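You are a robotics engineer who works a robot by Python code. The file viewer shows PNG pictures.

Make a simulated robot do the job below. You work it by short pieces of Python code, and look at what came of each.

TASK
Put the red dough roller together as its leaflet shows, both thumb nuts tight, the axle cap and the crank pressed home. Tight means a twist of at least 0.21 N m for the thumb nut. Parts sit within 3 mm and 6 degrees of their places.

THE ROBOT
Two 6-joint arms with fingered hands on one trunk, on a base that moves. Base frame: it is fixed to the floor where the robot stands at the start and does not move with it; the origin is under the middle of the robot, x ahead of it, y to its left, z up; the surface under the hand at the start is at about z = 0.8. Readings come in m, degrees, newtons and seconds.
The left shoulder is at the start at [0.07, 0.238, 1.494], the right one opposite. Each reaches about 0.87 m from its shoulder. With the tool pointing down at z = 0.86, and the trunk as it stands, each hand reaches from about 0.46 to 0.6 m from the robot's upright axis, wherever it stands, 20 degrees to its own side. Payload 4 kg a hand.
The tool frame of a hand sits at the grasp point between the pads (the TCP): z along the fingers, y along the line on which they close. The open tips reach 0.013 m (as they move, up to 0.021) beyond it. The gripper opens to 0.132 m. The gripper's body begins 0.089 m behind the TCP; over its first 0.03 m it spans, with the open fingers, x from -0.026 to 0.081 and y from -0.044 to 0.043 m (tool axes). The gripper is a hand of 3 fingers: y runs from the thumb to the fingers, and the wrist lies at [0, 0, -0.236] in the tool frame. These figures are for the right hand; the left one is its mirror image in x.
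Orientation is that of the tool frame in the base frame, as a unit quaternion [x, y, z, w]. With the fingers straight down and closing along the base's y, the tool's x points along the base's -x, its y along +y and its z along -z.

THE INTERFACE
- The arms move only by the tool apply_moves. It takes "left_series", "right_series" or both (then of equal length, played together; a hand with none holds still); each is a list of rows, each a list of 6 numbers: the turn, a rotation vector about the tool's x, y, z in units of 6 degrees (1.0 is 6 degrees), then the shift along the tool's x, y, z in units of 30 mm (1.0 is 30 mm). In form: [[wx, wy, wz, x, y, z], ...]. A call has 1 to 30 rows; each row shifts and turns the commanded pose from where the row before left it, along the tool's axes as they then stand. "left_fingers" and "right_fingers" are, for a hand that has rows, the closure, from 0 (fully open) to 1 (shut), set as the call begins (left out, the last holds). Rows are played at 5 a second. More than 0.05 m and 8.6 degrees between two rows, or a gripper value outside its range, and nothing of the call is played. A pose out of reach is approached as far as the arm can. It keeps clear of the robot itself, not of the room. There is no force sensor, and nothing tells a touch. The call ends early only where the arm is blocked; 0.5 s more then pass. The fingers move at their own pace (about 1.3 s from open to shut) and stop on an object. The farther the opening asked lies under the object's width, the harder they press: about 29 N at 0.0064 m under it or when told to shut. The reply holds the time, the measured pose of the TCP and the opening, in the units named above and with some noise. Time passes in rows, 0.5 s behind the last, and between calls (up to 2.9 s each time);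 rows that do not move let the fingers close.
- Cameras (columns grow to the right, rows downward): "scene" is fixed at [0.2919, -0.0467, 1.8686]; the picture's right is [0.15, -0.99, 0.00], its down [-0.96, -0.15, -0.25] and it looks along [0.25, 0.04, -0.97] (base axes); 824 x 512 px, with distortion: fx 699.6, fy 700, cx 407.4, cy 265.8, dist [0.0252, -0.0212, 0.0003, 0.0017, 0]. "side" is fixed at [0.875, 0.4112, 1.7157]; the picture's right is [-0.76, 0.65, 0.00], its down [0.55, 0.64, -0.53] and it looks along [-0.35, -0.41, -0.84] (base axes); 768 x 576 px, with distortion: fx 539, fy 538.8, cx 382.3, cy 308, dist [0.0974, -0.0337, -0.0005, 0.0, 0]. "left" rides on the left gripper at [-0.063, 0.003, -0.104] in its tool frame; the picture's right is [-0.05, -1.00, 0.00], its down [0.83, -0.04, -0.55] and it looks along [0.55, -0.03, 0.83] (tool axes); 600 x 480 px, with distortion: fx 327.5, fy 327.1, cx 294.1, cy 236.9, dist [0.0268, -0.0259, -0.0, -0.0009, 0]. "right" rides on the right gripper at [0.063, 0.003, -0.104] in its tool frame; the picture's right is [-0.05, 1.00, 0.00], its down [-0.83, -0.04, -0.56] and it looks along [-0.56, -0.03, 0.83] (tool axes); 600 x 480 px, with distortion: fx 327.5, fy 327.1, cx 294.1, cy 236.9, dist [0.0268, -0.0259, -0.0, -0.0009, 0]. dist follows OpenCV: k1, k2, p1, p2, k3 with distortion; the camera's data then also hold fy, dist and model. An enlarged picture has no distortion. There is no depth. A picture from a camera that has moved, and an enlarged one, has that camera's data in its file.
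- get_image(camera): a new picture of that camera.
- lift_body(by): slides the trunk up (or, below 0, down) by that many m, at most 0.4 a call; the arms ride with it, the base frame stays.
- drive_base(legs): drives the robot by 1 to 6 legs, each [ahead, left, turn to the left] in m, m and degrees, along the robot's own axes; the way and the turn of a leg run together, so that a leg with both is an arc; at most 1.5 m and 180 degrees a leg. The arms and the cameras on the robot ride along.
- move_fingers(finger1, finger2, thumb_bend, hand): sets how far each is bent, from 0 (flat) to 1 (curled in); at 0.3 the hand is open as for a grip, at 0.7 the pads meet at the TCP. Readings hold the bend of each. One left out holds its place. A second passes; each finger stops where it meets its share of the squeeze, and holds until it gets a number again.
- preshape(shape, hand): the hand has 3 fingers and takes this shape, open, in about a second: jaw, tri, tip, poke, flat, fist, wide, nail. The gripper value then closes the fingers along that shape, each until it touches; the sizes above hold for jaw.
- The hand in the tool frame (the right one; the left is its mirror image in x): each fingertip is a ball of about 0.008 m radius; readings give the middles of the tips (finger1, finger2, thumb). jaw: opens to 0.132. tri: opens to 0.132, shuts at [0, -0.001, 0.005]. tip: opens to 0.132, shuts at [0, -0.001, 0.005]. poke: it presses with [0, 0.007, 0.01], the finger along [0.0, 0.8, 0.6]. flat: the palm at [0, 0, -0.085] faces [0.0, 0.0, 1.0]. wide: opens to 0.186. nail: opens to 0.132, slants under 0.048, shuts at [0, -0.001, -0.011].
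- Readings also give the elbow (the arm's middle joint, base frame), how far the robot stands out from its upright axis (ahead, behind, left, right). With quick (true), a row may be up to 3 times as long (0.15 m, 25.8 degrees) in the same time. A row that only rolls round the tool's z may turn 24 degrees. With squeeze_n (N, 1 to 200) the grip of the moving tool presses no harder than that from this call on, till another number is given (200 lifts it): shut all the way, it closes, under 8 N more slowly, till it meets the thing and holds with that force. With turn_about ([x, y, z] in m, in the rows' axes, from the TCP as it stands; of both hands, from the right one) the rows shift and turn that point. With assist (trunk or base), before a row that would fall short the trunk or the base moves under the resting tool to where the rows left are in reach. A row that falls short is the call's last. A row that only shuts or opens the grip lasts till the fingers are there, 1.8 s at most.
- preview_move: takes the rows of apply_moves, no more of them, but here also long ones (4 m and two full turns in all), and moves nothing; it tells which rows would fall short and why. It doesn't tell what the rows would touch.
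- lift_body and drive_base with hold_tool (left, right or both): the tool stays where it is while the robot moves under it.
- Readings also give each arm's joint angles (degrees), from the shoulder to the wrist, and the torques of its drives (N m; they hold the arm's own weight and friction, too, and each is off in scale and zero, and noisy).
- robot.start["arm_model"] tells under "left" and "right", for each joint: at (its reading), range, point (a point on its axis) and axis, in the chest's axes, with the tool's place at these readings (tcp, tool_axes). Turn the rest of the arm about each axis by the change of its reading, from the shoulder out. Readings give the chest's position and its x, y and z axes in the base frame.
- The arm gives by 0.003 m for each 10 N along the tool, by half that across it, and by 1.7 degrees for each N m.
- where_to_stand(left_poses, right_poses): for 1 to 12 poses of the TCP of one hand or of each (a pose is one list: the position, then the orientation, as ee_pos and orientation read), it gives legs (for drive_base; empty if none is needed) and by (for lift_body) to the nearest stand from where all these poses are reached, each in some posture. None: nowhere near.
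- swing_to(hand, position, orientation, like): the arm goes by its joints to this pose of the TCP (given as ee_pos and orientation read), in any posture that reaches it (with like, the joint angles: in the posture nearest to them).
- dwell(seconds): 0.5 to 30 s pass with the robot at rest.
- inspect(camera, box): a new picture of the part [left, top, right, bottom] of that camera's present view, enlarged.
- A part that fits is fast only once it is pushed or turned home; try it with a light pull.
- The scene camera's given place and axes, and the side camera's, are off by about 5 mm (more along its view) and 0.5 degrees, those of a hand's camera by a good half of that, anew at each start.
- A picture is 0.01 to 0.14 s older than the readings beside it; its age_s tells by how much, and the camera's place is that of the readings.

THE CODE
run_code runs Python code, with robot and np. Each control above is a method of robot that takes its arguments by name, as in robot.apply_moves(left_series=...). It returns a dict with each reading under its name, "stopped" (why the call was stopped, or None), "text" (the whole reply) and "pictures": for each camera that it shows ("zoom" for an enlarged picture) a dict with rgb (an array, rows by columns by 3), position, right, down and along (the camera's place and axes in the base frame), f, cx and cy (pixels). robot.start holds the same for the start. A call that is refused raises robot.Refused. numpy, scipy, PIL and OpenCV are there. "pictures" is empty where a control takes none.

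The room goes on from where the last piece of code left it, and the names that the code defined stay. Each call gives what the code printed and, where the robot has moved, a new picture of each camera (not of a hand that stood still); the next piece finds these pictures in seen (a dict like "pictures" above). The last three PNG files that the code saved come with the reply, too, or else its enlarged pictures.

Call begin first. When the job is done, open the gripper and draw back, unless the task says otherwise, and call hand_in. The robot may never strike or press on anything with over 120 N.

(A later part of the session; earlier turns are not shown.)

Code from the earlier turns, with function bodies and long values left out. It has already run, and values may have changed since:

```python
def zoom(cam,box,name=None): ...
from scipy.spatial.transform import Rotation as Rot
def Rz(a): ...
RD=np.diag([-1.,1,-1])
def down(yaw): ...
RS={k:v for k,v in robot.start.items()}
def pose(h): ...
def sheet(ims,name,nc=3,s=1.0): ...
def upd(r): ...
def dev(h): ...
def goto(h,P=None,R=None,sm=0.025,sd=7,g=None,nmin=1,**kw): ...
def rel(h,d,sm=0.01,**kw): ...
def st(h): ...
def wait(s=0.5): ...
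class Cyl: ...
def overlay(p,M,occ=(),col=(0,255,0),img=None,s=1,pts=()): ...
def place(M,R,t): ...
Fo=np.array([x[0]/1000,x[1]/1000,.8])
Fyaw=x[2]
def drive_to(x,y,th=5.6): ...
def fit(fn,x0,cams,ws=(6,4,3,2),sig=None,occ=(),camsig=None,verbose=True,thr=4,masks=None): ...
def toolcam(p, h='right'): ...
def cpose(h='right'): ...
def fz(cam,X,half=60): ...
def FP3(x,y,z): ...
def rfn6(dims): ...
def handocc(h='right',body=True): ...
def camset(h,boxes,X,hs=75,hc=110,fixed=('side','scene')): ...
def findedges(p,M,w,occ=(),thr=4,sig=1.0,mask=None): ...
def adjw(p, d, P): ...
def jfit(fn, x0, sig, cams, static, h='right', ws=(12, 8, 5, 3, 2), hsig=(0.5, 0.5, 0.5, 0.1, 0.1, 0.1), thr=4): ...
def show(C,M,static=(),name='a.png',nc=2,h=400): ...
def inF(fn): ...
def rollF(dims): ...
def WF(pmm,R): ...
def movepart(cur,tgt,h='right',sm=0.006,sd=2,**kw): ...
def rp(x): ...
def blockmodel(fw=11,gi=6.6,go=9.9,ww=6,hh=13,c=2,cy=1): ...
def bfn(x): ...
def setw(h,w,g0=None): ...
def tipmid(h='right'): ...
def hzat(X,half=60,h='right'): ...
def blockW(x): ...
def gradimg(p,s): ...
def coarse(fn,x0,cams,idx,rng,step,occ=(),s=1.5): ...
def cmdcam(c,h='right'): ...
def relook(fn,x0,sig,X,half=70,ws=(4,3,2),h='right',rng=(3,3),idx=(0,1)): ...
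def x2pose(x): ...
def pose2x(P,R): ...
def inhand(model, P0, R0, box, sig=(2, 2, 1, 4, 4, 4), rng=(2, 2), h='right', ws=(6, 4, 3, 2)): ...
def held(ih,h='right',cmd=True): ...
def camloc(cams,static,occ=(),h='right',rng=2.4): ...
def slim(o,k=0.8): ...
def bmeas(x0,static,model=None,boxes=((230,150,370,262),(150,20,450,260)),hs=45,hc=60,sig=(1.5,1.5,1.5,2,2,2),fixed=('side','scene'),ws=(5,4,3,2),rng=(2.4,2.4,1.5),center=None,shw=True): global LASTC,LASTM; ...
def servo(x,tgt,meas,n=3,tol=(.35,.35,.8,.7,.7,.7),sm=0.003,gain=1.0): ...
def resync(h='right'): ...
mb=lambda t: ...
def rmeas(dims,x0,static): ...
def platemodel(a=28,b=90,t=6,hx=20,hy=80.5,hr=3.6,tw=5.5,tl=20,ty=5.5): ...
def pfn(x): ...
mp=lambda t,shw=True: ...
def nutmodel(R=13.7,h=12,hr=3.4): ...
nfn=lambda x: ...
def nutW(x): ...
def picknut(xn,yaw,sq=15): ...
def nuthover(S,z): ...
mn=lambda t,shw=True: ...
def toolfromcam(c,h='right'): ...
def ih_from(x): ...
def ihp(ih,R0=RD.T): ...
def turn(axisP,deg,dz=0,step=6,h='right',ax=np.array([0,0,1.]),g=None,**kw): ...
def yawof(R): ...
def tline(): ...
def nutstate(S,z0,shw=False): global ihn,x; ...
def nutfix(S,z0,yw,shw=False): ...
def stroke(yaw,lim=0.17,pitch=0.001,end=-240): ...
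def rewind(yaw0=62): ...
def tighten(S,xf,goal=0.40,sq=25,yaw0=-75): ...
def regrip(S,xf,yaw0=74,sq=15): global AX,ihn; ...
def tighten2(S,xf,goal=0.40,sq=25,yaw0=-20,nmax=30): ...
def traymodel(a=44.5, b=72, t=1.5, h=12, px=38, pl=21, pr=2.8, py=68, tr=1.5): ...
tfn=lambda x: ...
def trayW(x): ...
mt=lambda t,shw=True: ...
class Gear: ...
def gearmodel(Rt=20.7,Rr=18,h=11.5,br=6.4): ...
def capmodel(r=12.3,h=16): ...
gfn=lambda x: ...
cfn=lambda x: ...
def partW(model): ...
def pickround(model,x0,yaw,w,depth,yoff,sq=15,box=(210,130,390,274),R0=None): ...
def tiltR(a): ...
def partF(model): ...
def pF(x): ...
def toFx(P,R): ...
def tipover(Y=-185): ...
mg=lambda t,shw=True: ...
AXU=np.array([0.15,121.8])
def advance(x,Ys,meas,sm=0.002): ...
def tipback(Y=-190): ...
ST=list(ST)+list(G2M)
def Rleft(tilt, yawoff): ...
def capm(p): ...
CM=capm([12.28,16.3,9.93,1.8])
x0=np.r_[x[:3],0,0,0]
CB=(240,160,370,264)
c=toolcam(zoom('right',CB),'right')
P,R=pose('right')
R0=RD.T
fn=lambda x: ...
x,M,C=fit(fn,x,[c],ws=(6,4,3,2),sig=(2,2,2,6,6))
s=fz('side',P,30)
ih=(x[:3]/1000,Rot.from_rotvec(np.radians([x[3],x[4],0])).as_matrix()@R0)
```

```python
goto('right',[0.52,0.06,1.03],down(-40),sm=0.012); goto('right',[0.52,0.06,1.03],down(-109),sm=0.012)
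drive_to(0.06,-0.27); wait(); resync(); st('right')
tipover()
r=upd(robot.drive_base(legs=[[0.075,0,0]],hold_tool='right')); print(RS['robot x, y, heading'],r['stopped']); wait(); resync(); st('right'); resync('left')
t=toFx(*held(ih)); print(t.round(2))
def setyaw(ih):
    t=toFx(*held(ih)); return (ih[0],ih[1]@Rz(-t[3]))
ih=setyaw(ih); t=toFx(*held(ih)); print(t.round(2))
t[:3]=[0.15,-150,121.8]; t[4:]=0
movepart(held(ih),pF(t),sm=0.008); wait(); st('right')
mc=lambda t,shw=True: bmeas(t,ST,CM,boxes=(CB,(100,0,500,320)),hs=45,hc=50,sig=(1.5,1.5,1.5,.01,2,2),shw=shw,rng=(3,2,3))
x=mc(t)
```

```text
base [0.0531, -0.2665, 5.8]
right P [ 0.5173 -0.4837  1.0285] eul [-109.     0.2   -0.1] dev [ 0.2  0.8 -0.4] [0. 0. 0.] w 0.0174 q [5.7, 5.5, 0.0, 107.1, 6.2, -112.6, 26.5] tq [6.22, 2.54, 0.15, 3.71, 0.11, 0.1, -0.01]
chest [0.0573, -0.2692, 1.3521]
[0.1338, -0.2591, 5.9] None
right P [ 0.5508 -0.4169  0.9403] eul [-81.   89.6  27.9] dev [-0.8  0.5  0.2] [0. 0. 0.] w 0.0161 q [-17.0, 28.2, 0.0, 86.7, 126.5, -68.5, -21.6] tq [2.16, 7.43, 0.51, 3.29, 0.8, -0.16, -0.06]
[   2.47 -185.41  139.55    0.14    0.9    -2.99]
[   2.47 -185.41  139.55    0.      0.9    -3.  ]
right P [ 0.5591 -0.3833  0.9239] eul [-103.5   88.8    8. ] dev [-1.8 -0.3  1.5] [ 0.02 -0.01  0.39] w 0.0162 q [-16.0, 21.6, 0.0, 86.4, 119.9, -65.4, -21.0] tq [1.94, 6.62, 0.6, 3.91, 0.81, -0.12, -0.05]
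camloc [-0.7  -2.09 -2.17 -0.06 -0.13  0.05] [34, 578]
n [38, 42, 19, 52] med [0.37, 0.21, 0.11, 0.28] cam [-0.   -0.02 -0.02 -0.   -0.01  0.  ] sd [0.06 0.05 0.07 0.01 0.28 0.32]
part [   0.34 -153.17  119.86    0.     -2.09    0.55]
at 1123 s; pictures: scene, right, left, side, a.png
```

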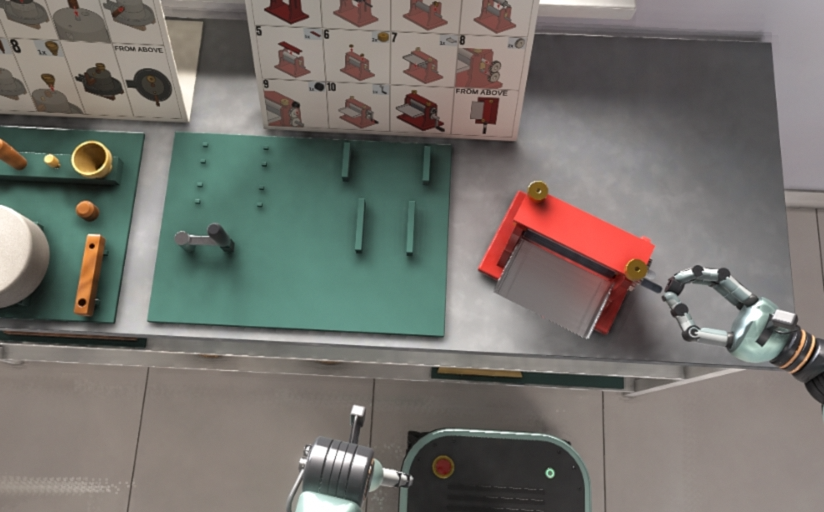

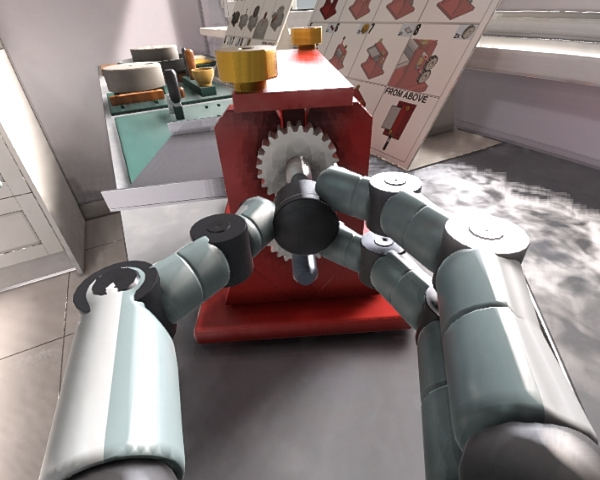

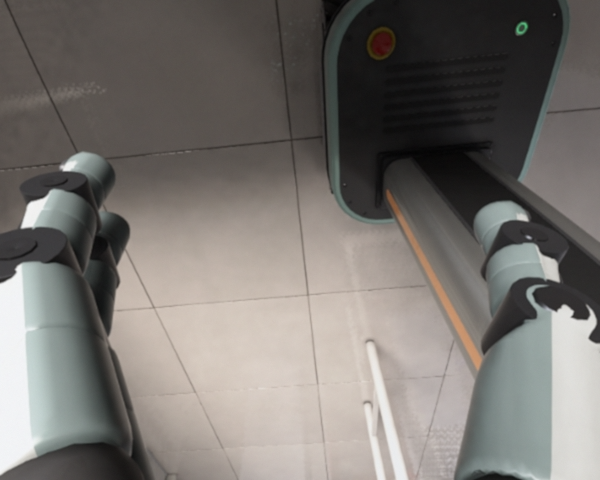

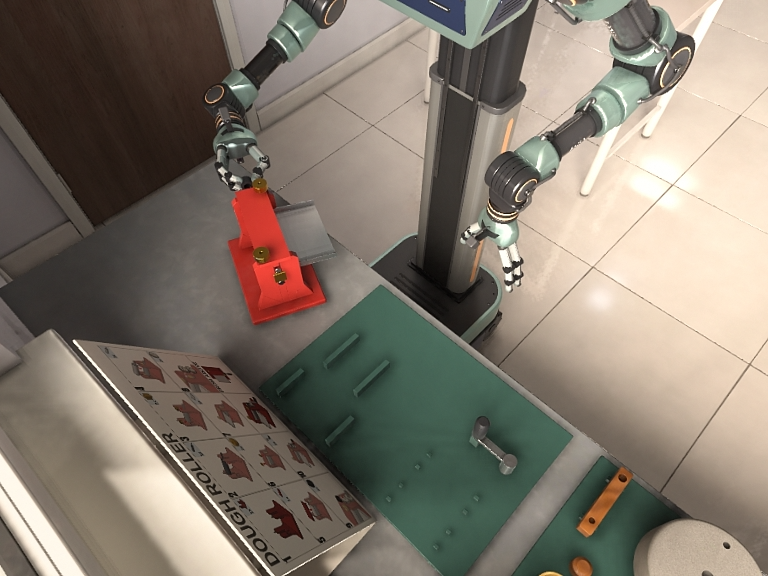

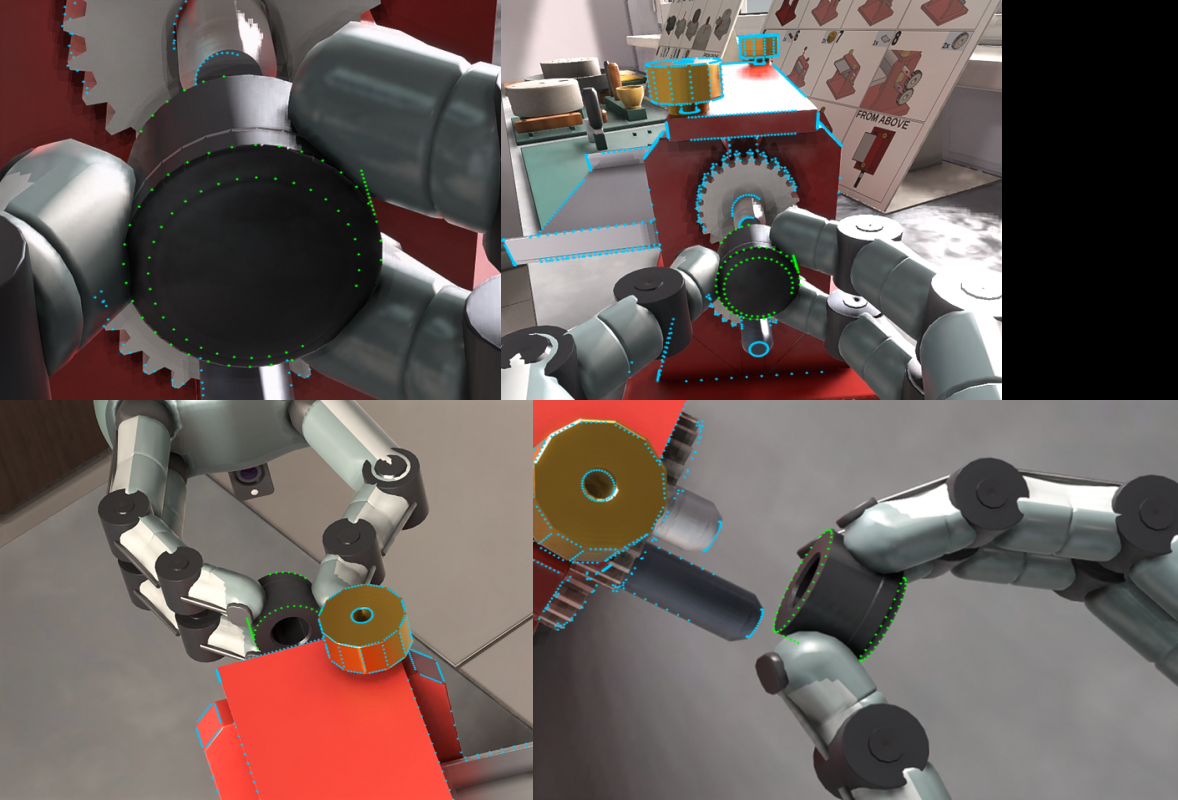

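```python
CM0=CM
def capb(r): return CM0+[Cyl([0,0,-0.0163],[0,0,-0.0160],r/1000,rims=(0,),sil=False,solid=False,nr=24)]
fn=lambda y: partF(capb(y[6]))(y[:6])
y,M,C=fit(fn,np.r_[x,6.3],LASTC,ws=(8,5,3,2),sig=(1,1,1,.01,2,2,1),occ=ST);print(y.round(2))
CM=capb(y[6]); x=y[:6]
x=servo(x,[AXU[0],-135,AXU[1],0,0,0],mc,n=3,tol=(.35,.9,.35,9,1,1)); st('right')
```

```text
n [39, 43, 49, 85] med [0.54, 0.26, 0.29, 0.33]
[   0.35 -153.33  119.91    0.     -1.65    0.41    7.  ]
camloc [-1.21 -2.38 -2.26  0.07 -0.19  0.  ] [51, 547]
n [42, 46, 16, 86] med [0.35, 0.38, 0.65, 0.37] cam [-0.01 -0.06 -0.02  0.01 -0.01  0.  ] sd [0.06 0.05 0.07 0.01 0.26 0.32]
part [   0.59 -134.79  121.59   -0.      0.26    0.49]
camloc [-0.04 -2.2  -2.41 -0.02 -0.14 -0.01] [52, 539]
n [41, 44, 17, 86] med [0.32, 0.32, 0.54, 0.31] cam [-0.   -0.04 -0.02 -0.   -0.01  0.  ] sd [0.06 0.05 0.07 0.01 0.26 0.32]
part [  -0.06 -135.26  121.95   -0.      0.22   -0.03]
right P [ 0.5657 -0.3656  0.9245] eul [ 48.5  89.7 159.5] dev [-0.4  0.2 -0. ] [ 0.12 -0.07 -0.04] w 0.0162 q [-14.2, 18.7, 0.0, 85.2, 118.1, -66.5, -20.8] tq [2.57, 5.53, 0.52, 3.76, 0.79, -0.07, -0.08]
at 1126 s; pictures: scene, right, side, a.png
```

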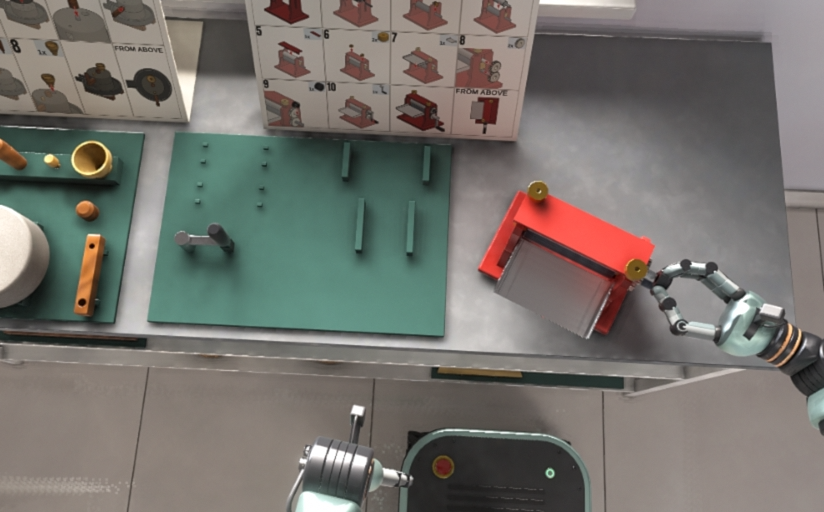

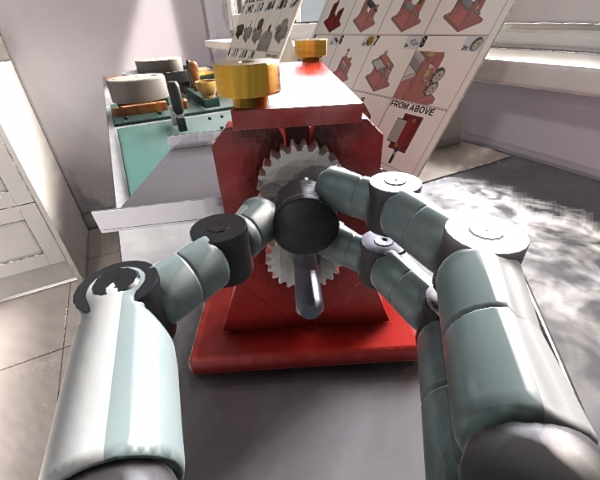

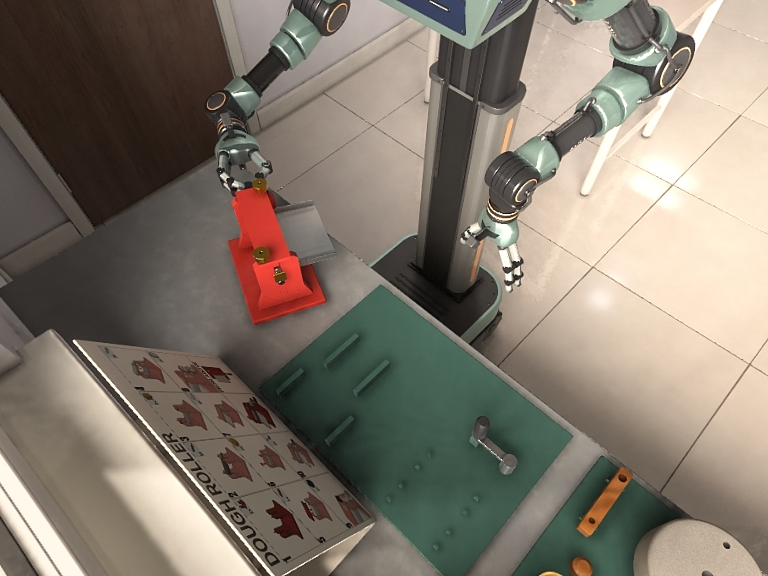

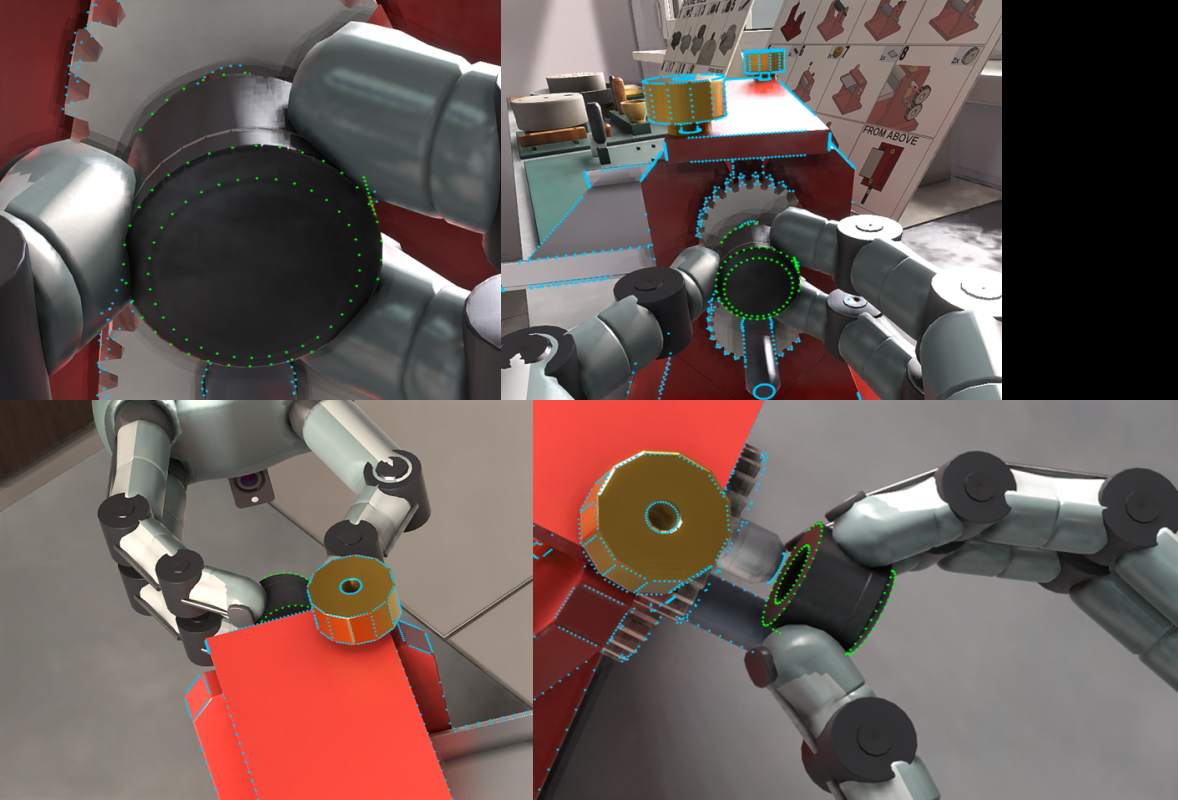

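```python
def fshift(shw=False,lefth=False):
    occ=handocc('right')+(handocc('left') if lefth else [])
    cams=[fz('scene',FP3(0,-50,120),75),fz('scene',FP3(0,60,120),75),fz('side',FP3(0,0,100),90)]
    for c in cams: c['occ']=occ
    def fn(d):
        R=Rz(d[2]);return place(ST,R,Fo-R@Fo+Rz(Fyaw)@[d[0]/1000,d[1]/1000,0])
    d=coarse(fn,np.zeros(3),cams,(0,1,2),(3,6,2),(.5,.5,.4));d,M,C=fit(fn,d,cams,ws=(4,3,2),sig=(3,3,2),verbose=False);print('frame shift',d.round(2))
    if shw: sheet([overlay(c,M) for c in C],'b.png',3,0.75)
    return d
fshift(True)
x=advance(x,(-130,-127,-124.5),mc); fshift()
```

```text
frame shift [ 0.21 -0.09  0.02]
camloc [-0.33 -2.87 -2.88 -0.09 -0.12  0.01] [49, 539]
n [39, 42, 7, 74] med [0.49, 0.31, 1.01, 0.5] cam [ 0.   -0.04 -0.08 -0.   -0.01  0.  ] sd [0.06 0.06 0.07 0.01 0.31 0.34]
part [  -0.03 -129.73  122.14   -0.      0.29   -0.08]
   ih [-0.59  1.48 -0.24  2.19 -0.16  0.25] tq [2.15, 5.4, 0.5, 3.51, 0.85, -0.15, -0.04] dev [-1.   0.6 -0.5]
camloc [-0.52 -2.9  -2.09 -0.01 -0.13  0.08] [49, 532]
n [36, 37, 6, 71] med [0.32, 0.35, 1.27, 0.41] cam [-0.01 -0.06 -0.04  0.   -0.01  0.01] sd [0.06 0.06 0.07 0.01 0.32 0.34]
part [   0.23 -127.17  121.91   -0.     -0.2     0.06]
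   ih [-0.52  1.51 -0.4   2.04 -0.59  0.21] tq [2.96, 5.53, 0.17, 4.27, 0.94, -0.21, -0.04] dev [-1.5 -0.2 -0. ]
camloc [-1.03 -2.58 -1.95  0.   -0.12  0.03] [32, 507]
n [39, 41, 6, 71] med [0.24, 0.29, 1.05, 0.41] cam [-0.05 -0.05 -0.02  0.   -0.01  0.  ] sd [0.06 0.06 0.07 0.01 0.32 0.34]
part [  -0.21 -125.1   121.86   -0.     -0.28   -0.02]
   ih [-0.53  1.5  -0.4   2.07 -0.7   0.17] tq [2.59, 5.25, 0.31, 3.92, 0.94, -0.24, -0.08] dev [-1.4 -0.1 -0. ]
frame shift [ 0.22 -0.06  0.03]
at 1129 s; pictures: scene, right, side, b.png, a.png
```

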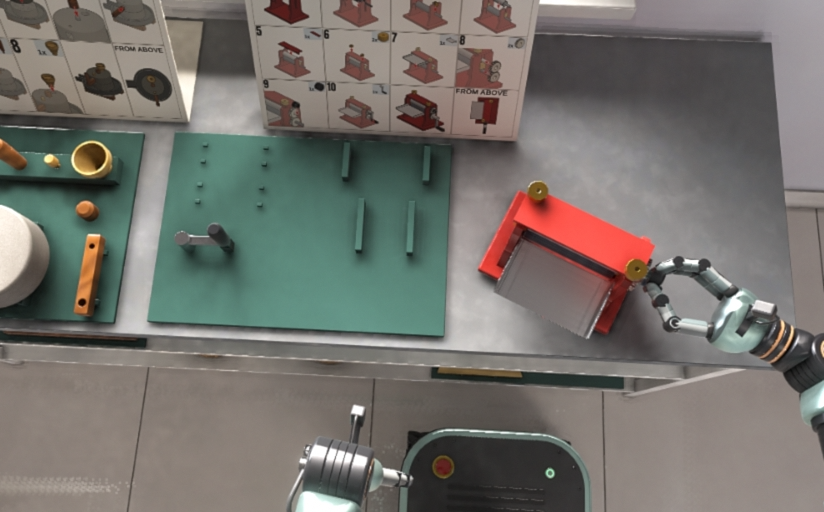

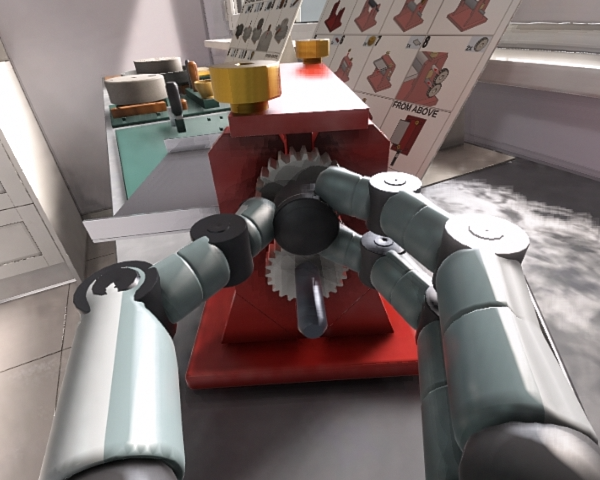

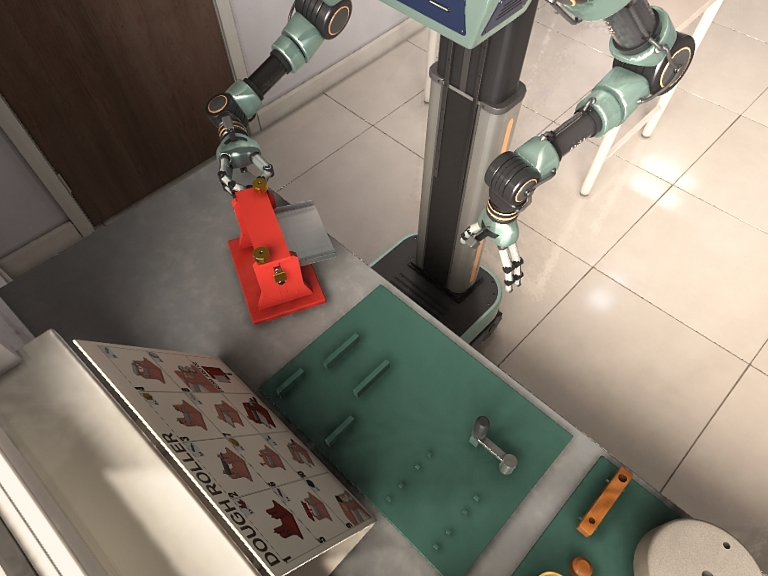

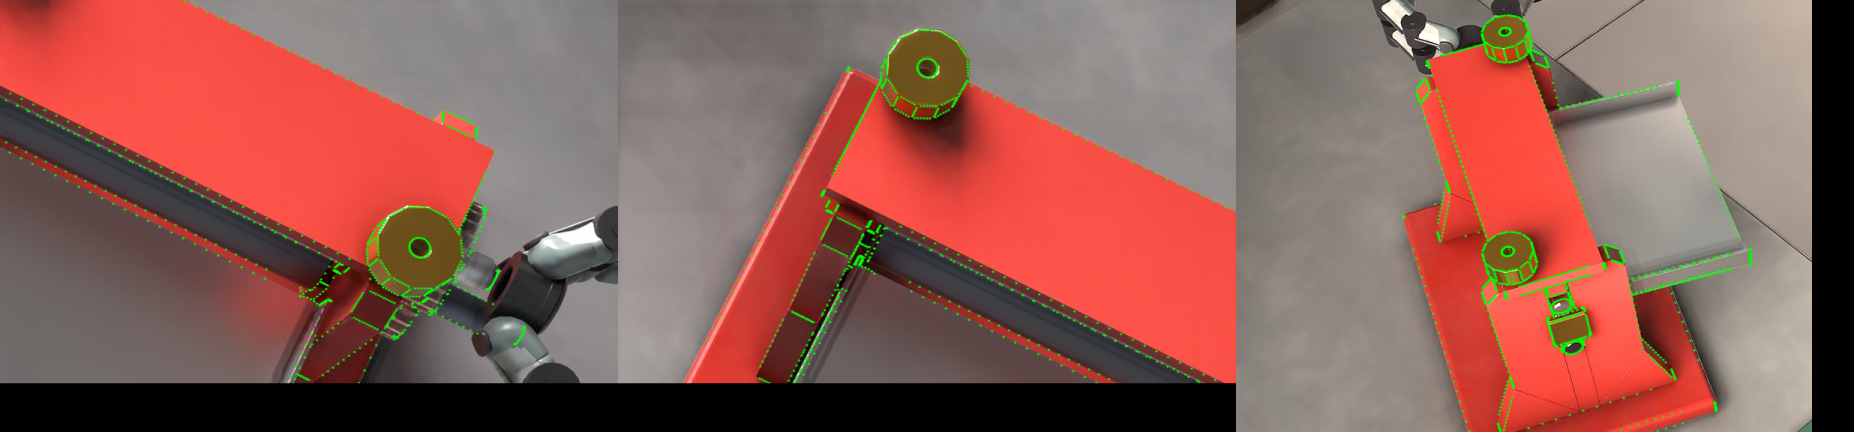

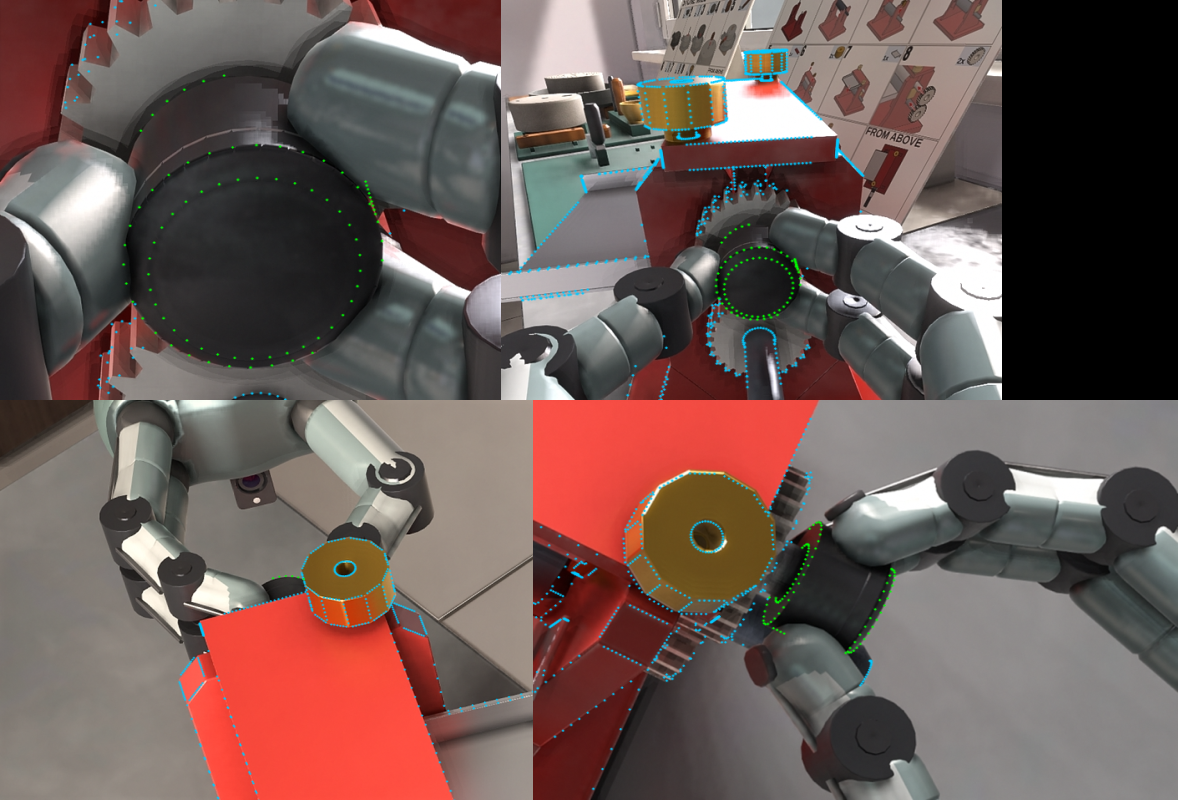

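```python
def pstep(x,d,meas,shw=False,lefth=False):
    rel('right',Rz(Fyaw)@[0,d/1000,0],sm=0.001);wait();t=x.copy();t[1]+=d/2;x=meas(t,shw)
    print('   ih',ihp(ih_from(x)),'tq',RS['right_joint torques'],'devF',(Rz(Fyaw).T@dev('right')[0]).round(1),'w',RS['right_gripper_width']);return x,fshift(lefth=lefth)
for i in range(4):
    x,d=pstep(x,2,mc,shw=True)
    if abs(d[1])>0.5: break
```

```text
camloc [-1.88 -2.57 -2.15  0.02 -0.17  0.02] [39, 520]
n [40, 39, 6, 74] med [0.43, 0.27, 1.16, 0.45] cam [-0.04 -0.05 -0.03  0.   -0.01 -0.  ] sd [0.06 0.06 0.07 0.01 0.31 0.34]
part [   0.28 -122.76  121.83   -0.     -0.18    0.02]
   ih [-0.55  1.51 -0.39  2.04 -0.56  0.19] tq [2.81, 4.87, 0.24, 3.5, 0.81, -0.15, -0.05] devF [-1.1 -0.4  0.3] w 0.0162
frame shift [ 0.2  -0.04  0.02]
camloc [-0.18 -1.81 -1.36  0.01 -0.11  0.01] [26, 499]
n [42, 41, 5, 48] med [0.35, 0.27, 0.87, 0.47] cam [-0.03 -0.04 -0.01  0.   -0.01  0.  ] sd [0.06 0.07 0.08 0.01 0.34 0.39]
part [  -0.35 -119.99  121.83   -0.     -0.55    0.17]
   ih [-0.65  1.52 -0.33  1.95 -0.96  0.21] tq [3.21, 3.98, 0.22, 4.28, 1.08, -0.17, -0.06] devF [-2.3  0.7 -0.1] w 0.0162
frame shift [ 0.22 -0.08  0.03]
camloc [-0.57 -2.14 -1.89 -0.02 -0.15  0.02] [30, 502]
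n [40, 41, 5, 36] med [0.4, 0.25, 0.75, 0.32] cam [-0.02 -0.02 -0.02  0.   -0.01  0.  ] sd [0.06 0.08 0.08 0.01 0.35 0.44]
part [  -0.22 -119.14  121.87    0.     -0.4     0.41]
   ih [-0.64  1.39 -0.38  1.76 -0.76  0.16] tq [3.43, 3.75, 0.57, 4.58, 1.06, -0.18, -0.05] devF [-1.7 -0.3  0. ] w 0.0162
frame shift [ 0.2  -0.11  0.03]
camloc [-0.45 -2.17 -1.88 -0.01 -0.14  0.07] [35, 500]
n [40, 43, 6, 31] med [0.3, 0.28, 1.12, 0.31] cam [-0.01 -0.03 -0.01  0.   -0.01  0.  ] sd [0.07 0.08 0.07 0.01 0.34 0.45]
part [   0.13 -118.99  121.91   -0.     -0.68    0.33]
   ih [-0.57  1.27 -0.5   1.86 -1.04  0.14] tq [3.71, 2.49, 0.75, 4.75, 0.97, -0.2, -0.06] devF [-1.3 -1.9 -0.1] w 0.0164
frame shift [ 0.2  -0.11  0.03]
at 1135 s; pictures: scene, right, side, a.png
```

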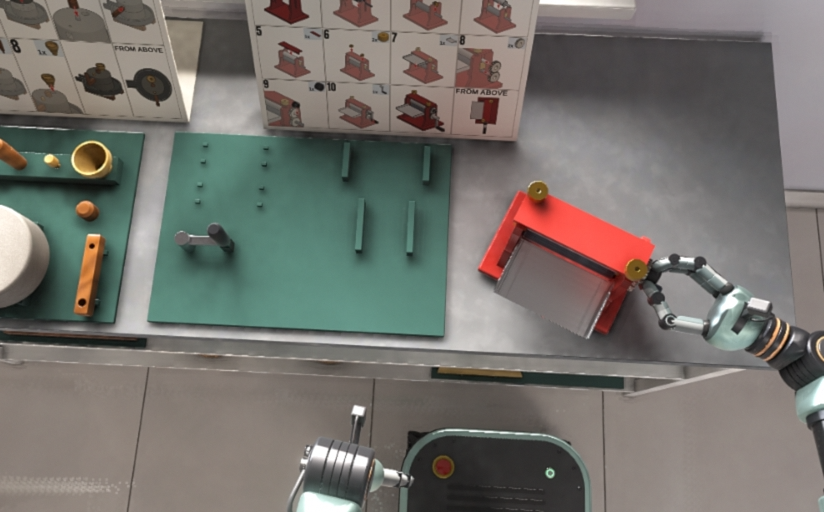

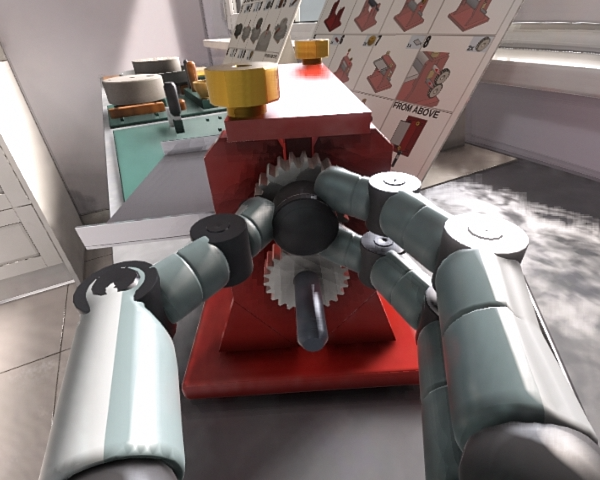

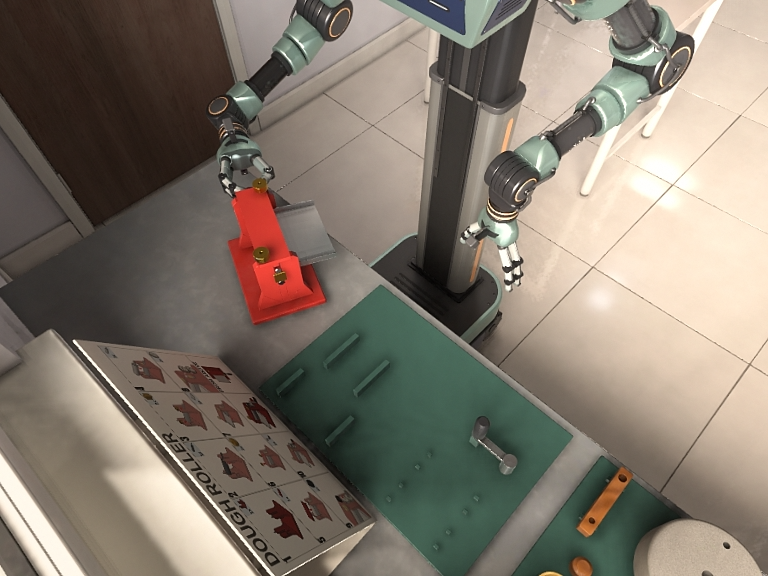

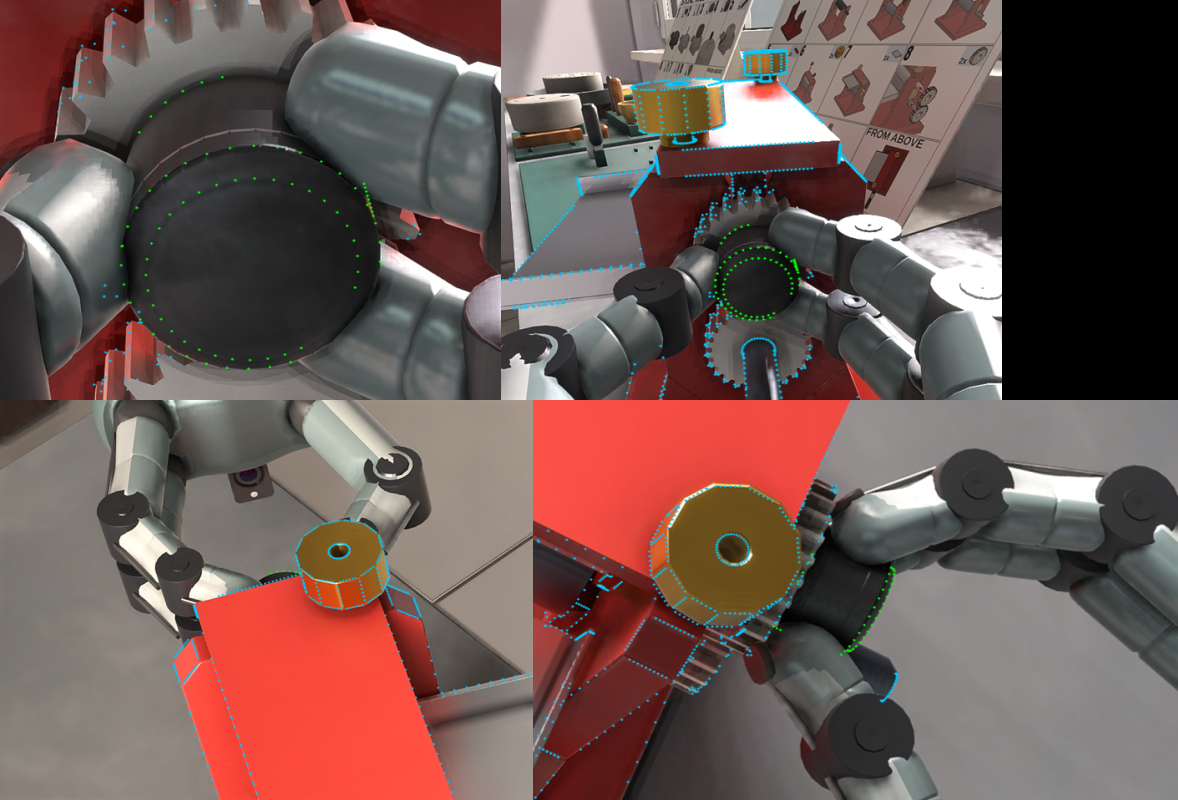

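```python
for i in range(4):
    x,d=pstep(x,1.5,mc,shw=True)
    if abs(d[1])>0.5: break
```

```text
camloc [-0.45 -2.15 -1.9  -0.02 -0.12  0.08] [36, 506]
n [41, 43, 6, 30] med [0.27, 0.27, 0.9, 0.28] cam [-0.02 -0.02 -0.02  0.   -0.01  0.  ] sd [0.06 0.08 0.08 0.01 0.35 0.44]
part [   0.13 -118.91  121.89   -0.     -0.63    0.44]
   ih [-0.55  1.19 -0.57  1.76 -0.97  0.12] tq [3.78, 1.88, 0.09, 4.92, 0.89, -0.17, -0.02] devF [-0.5 -3.7  0.3] w 0.0165
frame shift [ 0.2  -0.11  0.03]
camloc [-1.99 -2.46 -2.34  0.03 -0.12  0.1 ] [33, 515]
n [41, 42, 5, 30] med [0.32, 0.26, 1.04, 0.31] cam [-0.05 -0.02 -0.04  0.   -0.01  0.  ] sd [0.06 0.08 0.07 0.01 0.35 0.43]
part [   0.02 -118.88  121.9    -0.     -0.72    0.61]
   ih [-0.56  1.15 -0.59  1.66 -1.04  0.09] tq [3.97, 1.17, 0.42, 4.96, 0.78, -0.32, -0.02] devF [-0.7 -5.1  0.3] w 0.0166
frame shift [ 0.2  -0.12  0.03]
camloc [-1.95 -2.46 -2.34  0.04 -0.12  0.1 ] [37, 508]
n [39, 42, 5, 26] med [0.34, 0.29, 1.05, 0.37] cam [-0.03 -0.03 -0.05  0.   -0.01  0.  ] sd [0.06 0.08 0.08 0.01 0.36 0.5 ]
part [   0.14 -118.7   121.88    0.     -0.75    0.89]
   ih [-0.57  1.05 -0.6   1.38 -1.08  0.08] tq [4.53, 0.45, 0.31, 4.98, 0.73, -0.3, 0.02] devF [-0.4 -6.4  0.3] w 0.0167
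frame shift [ 0.19 -0.11  0.03]
camloc [ 0.11 -2.46 -2.37 -0.03 -0.08 -0.01] [35, 503]
n [40, 43, 5, 28] med [0.42, 0.27, 0.78, 0.31] cam [-0.01 -0.02 -0.05 -0.   -0.    0.  ] sd [0.06 0.08 0.08 0.01 0.36 0.48]
part [  -0.04 -118.54  121.97   -0.     -1.3     1.32]
   ih [-0.53  1.1  -1.1   0.91 -1.64  0.04] tq [4.32, -0.53, 0.46, 5.23, 0.71, -0.34, -0.05] devF [-0.9 -6.7  1.1] w 0.0183
frame shift [ 0.19 -0.08  0.02]
at 1139 s; pictures: scene, side, a.png
```

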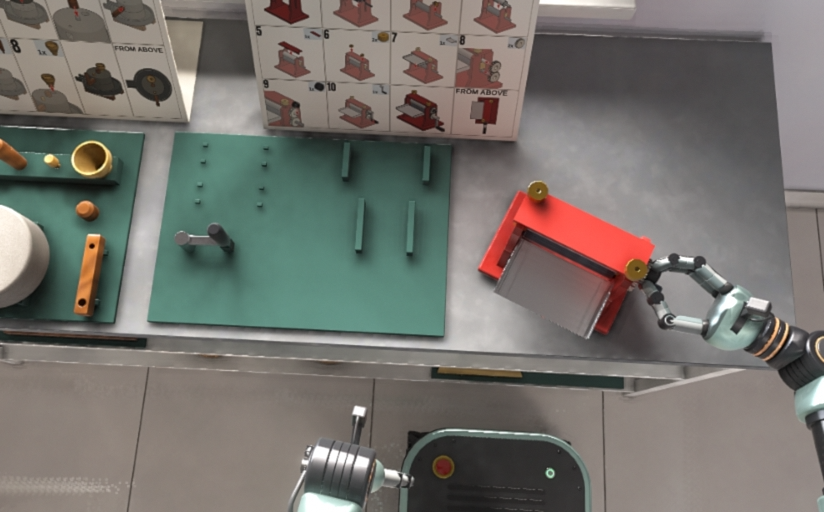

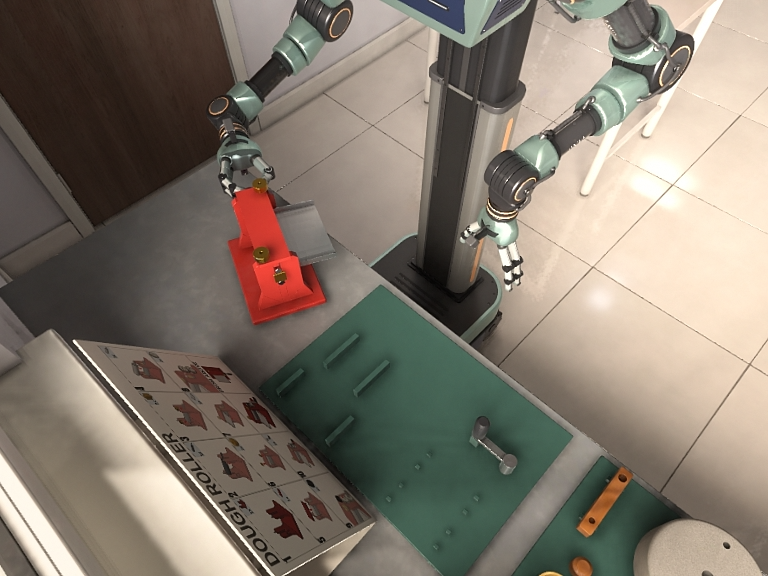

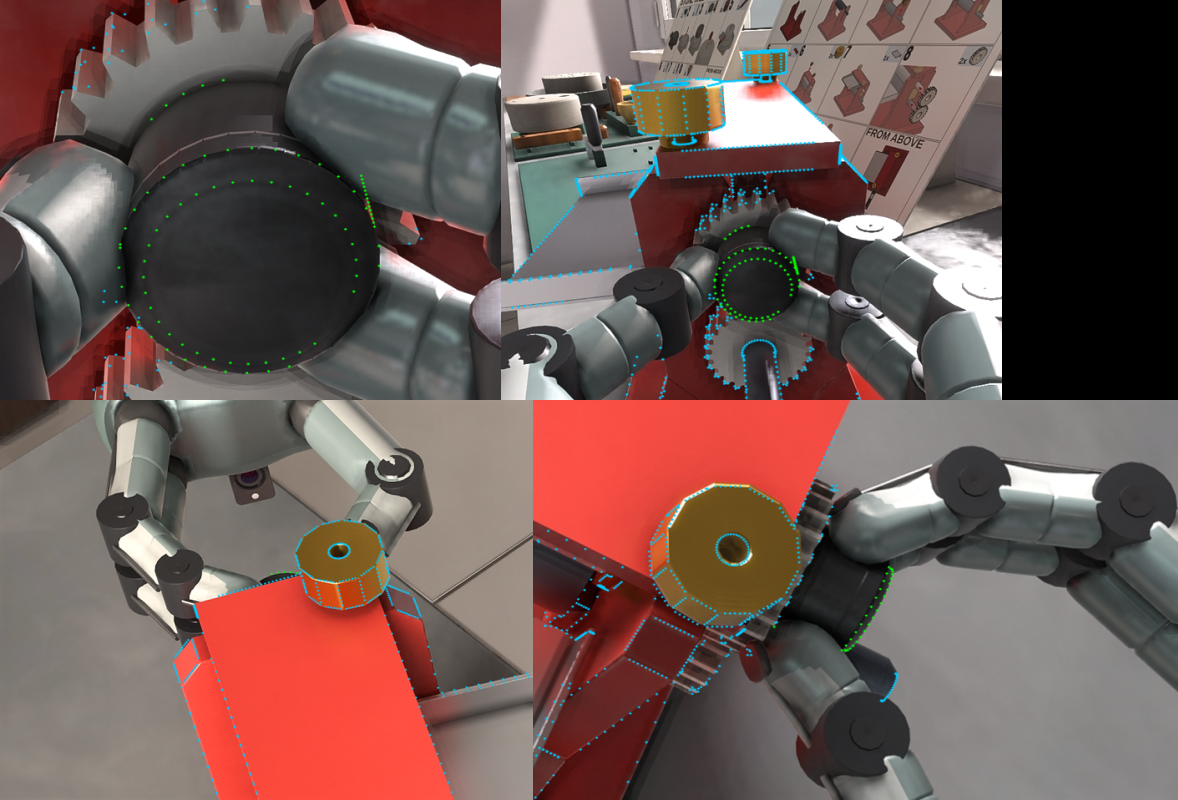

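```python
rel('right',Rz(Fyaw)@[0,-0.0065,0],sm=0.002);wait()
def pull(x,d,meas):
    rel('right',Rz(Fyaw)@[0,-d/1000,0],sm=0.001);wait();t=x.copy();t[1]-=d/2;x=meas(t,True)
    print('   ih',ihp(ih_from(x)),'tq',RS['right_joint torques'],'devF',(Rz(Fyaw).T@dev('right')[0]).round(1),'w',RS['right_gripper_width']);return x
for i in range(3): x=pull(x,1.3,mc)
fshift()
```

```text
camloc [-0.95 -2.77 -2.01 -0.06 -0.07  0.07] [34, 510]
n [39, 43, 5, 28] med [0.35, 0.3, 1.04, 0.26] cam [-0.03 -0.05 -0.03 -0.   -0.    0.  ] sd [0.06 0.08 0.08 0.01 0.36 0.48]
part [   0.02 -118.75  122.     -0.     -1.08    1.2 ]
   ih [-0.51  1.25 -0.99  0.92 -1.47  0.12] tq [3.73, 3.54, 0.28, 4.49, 1.09, -0.24, -0.07] devF [-0.8  0.7  1.1] w 0.0178
camloc [-1.07 -2.77 -1.98 -0.06 -0.08  0.07] [35, 514]
n [43, 41, 6, 33] med [0.36, 0.3, 0.86, 0.34] cam [-0.02 -0.04 -0.04  0.   -0.    0.  ] sd [0.06 0.07 0.07 0.01 0.34 0.47]
part [   0.03 -118.98  121.97    0.     -0.78    0.93]
   ih [-0.61  1.42 -0.9   1.16 -1.18  0.14] tq [3.04, 4.57, 0.51, 4.06, 1.08, -0.22, -0.05] devF [-1.   1.7  1.1] w 0.0178
camloc [-0.02 -2.63 -2.48 -0.05 -0.17 -0.02] [36, 517]
n [42, 42, 6, 43] med [0.3, 0.25, 0.97, 0.36] cam [-0.02 -0.03 -0.07  0.   -0.01 -0.  ] sd [0.06 0.07 0.08 0.01 0.35 0.42]
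part [   0.01 -120.    121.93    0.     -0.62    1.15]
   ih [-0.59  1.43 -0.96  0.89 -1.01  0.13] tq [2.8, 4.84, 0.34, 4.02, 1.18, -0.2, -0.02] devF [-1.1  2.  -0.1] w 0.0178
frame shift [ 0.2  -0.1   0.02]
at 1144 s; pictures: scene, right, side, a.png
```

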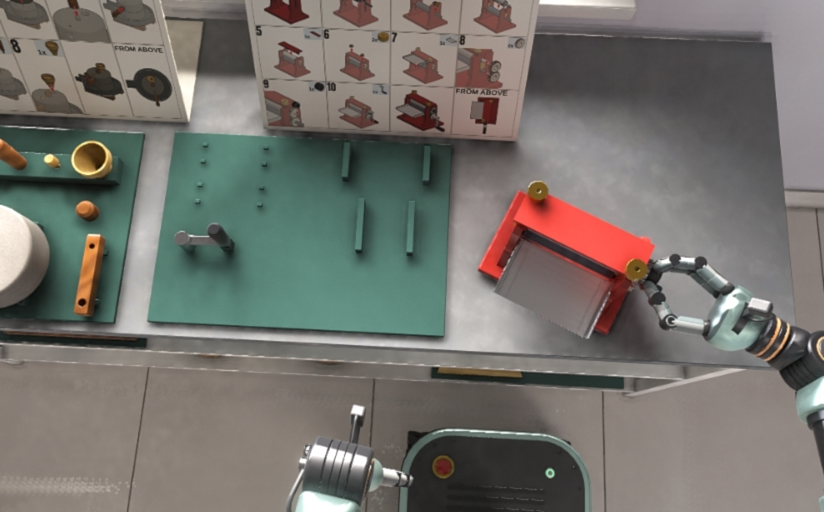

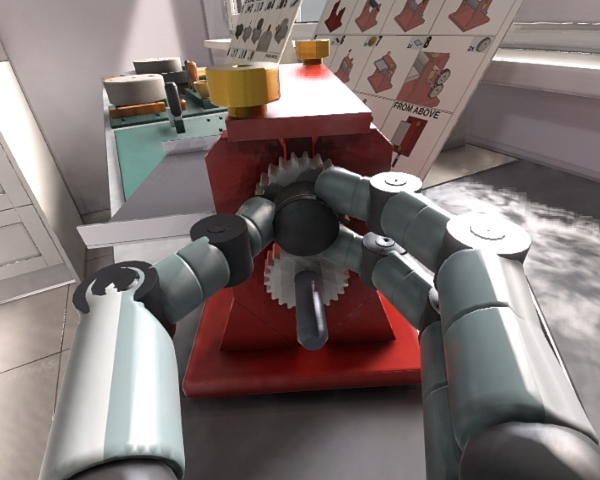

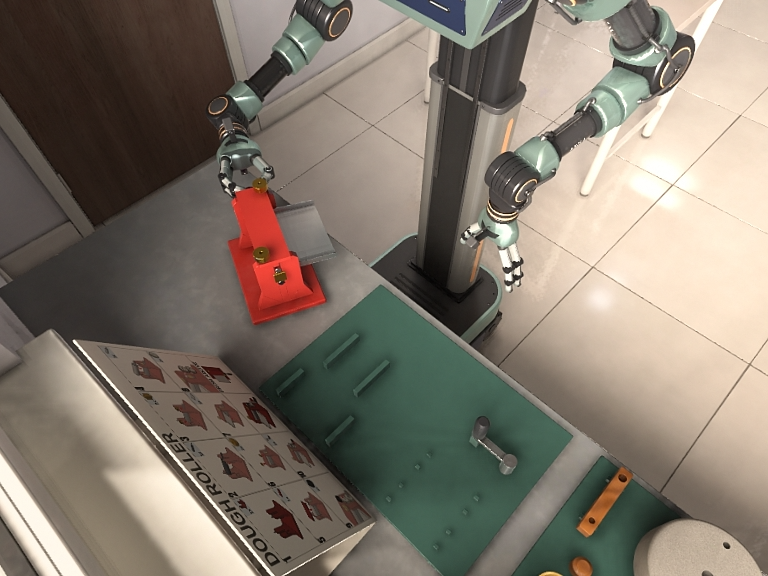

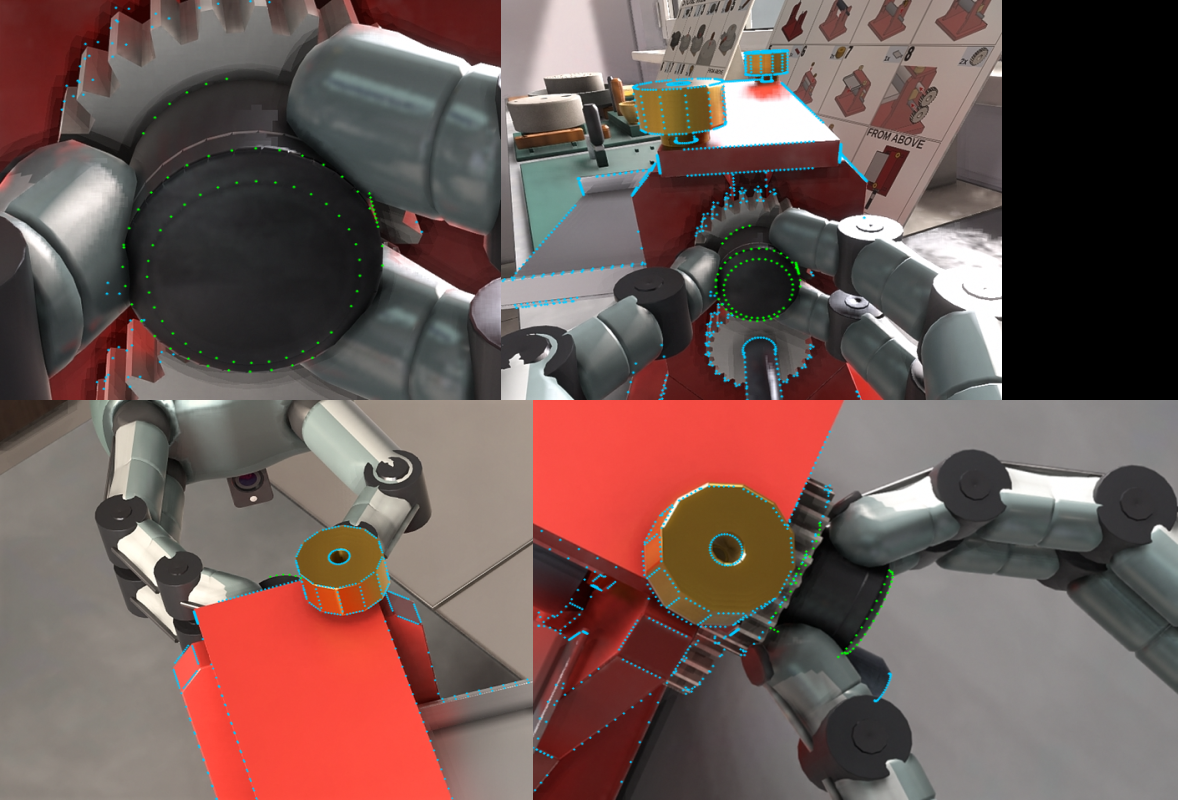

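```python
ims=[fz('side',FP3(0,89,115),18)['rgb']]
for i in range(3):
    x=pull(x,1.3,mc); ims.append(fz('side',FP3(0,89,115),18)['rgb'])
sheet(ims,'b.png',4,0.55); fshift()
```

```text
camloc [-1.33 -2.29 -2.66 -0.02 -0.13  0.02] [29, 520]
n [44, 42, 6, 58] med [0.34, 0.25, 1.41, 0.43] cam [-0.04 -0.02 -0.16  0.   -0.01 -0.  ] sd [0.06 0.07 0.08 0.01 0.32 0.36]
part [   0.07 -121.34  122.12    0.     -0.28    1.32]
   ih [-0.47  1.43 -1.2   0.76 -0.65  0.19] tq [3.01, 4.88, 0.42, 4.04, 1.17, -0.22, -0.04] devF [-0.9  1.9  0.9] w 0.0178
camloc [ 0.02 -1.74 -2.39 -0.02 -0.19  0.02] [30, 513]
n [36, 37, 6, 63] med [0.31, 0.27, 1.47, 0.4] cam [-0.01 -0.09 -0.05  0.   -0.01  0.  ] sd [0.06 0.07 0.08 0.01 0.33 0.37]
part [   0.05 -121.87  122.19    0.      0.12    1.28]
   ih [-0.27  1.43 -1.51  0.82 -0.32  0.25] tq [2.75, 5.29, 0.28, 4.06, 1.12, -0.21, -0.01] devF [-1.1  1.9  0.1] w 0.0178
camloc [-0.69 -2.27 -1.99 -0.05 -0.2  -0.01] [32, 509]
n [38, 42, 7, 67] med [0.39, 0.31, 1.35, 0.39] cam [-0.04 -0.11 -0.02  0.   -0.01 -0.  ] sd [0.06 0.06 0.08 0.01 0.33 0.36]
part [   0.07 -124.12  122.11    0.     -0.09    0.78]
   ih [-0.22  1.47 -1.46  1.3  -0.53  0.23] tq [2.43, 5.68, 0.11, 3.78, 0.9, -0.2, -0.04] devF [-0.9  2.2  0.4] w 0.0178
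frame shift [ 0.19 -0.12  0.02]
at 1147 s; pictures: scene, right, side, a.png, b.png
```

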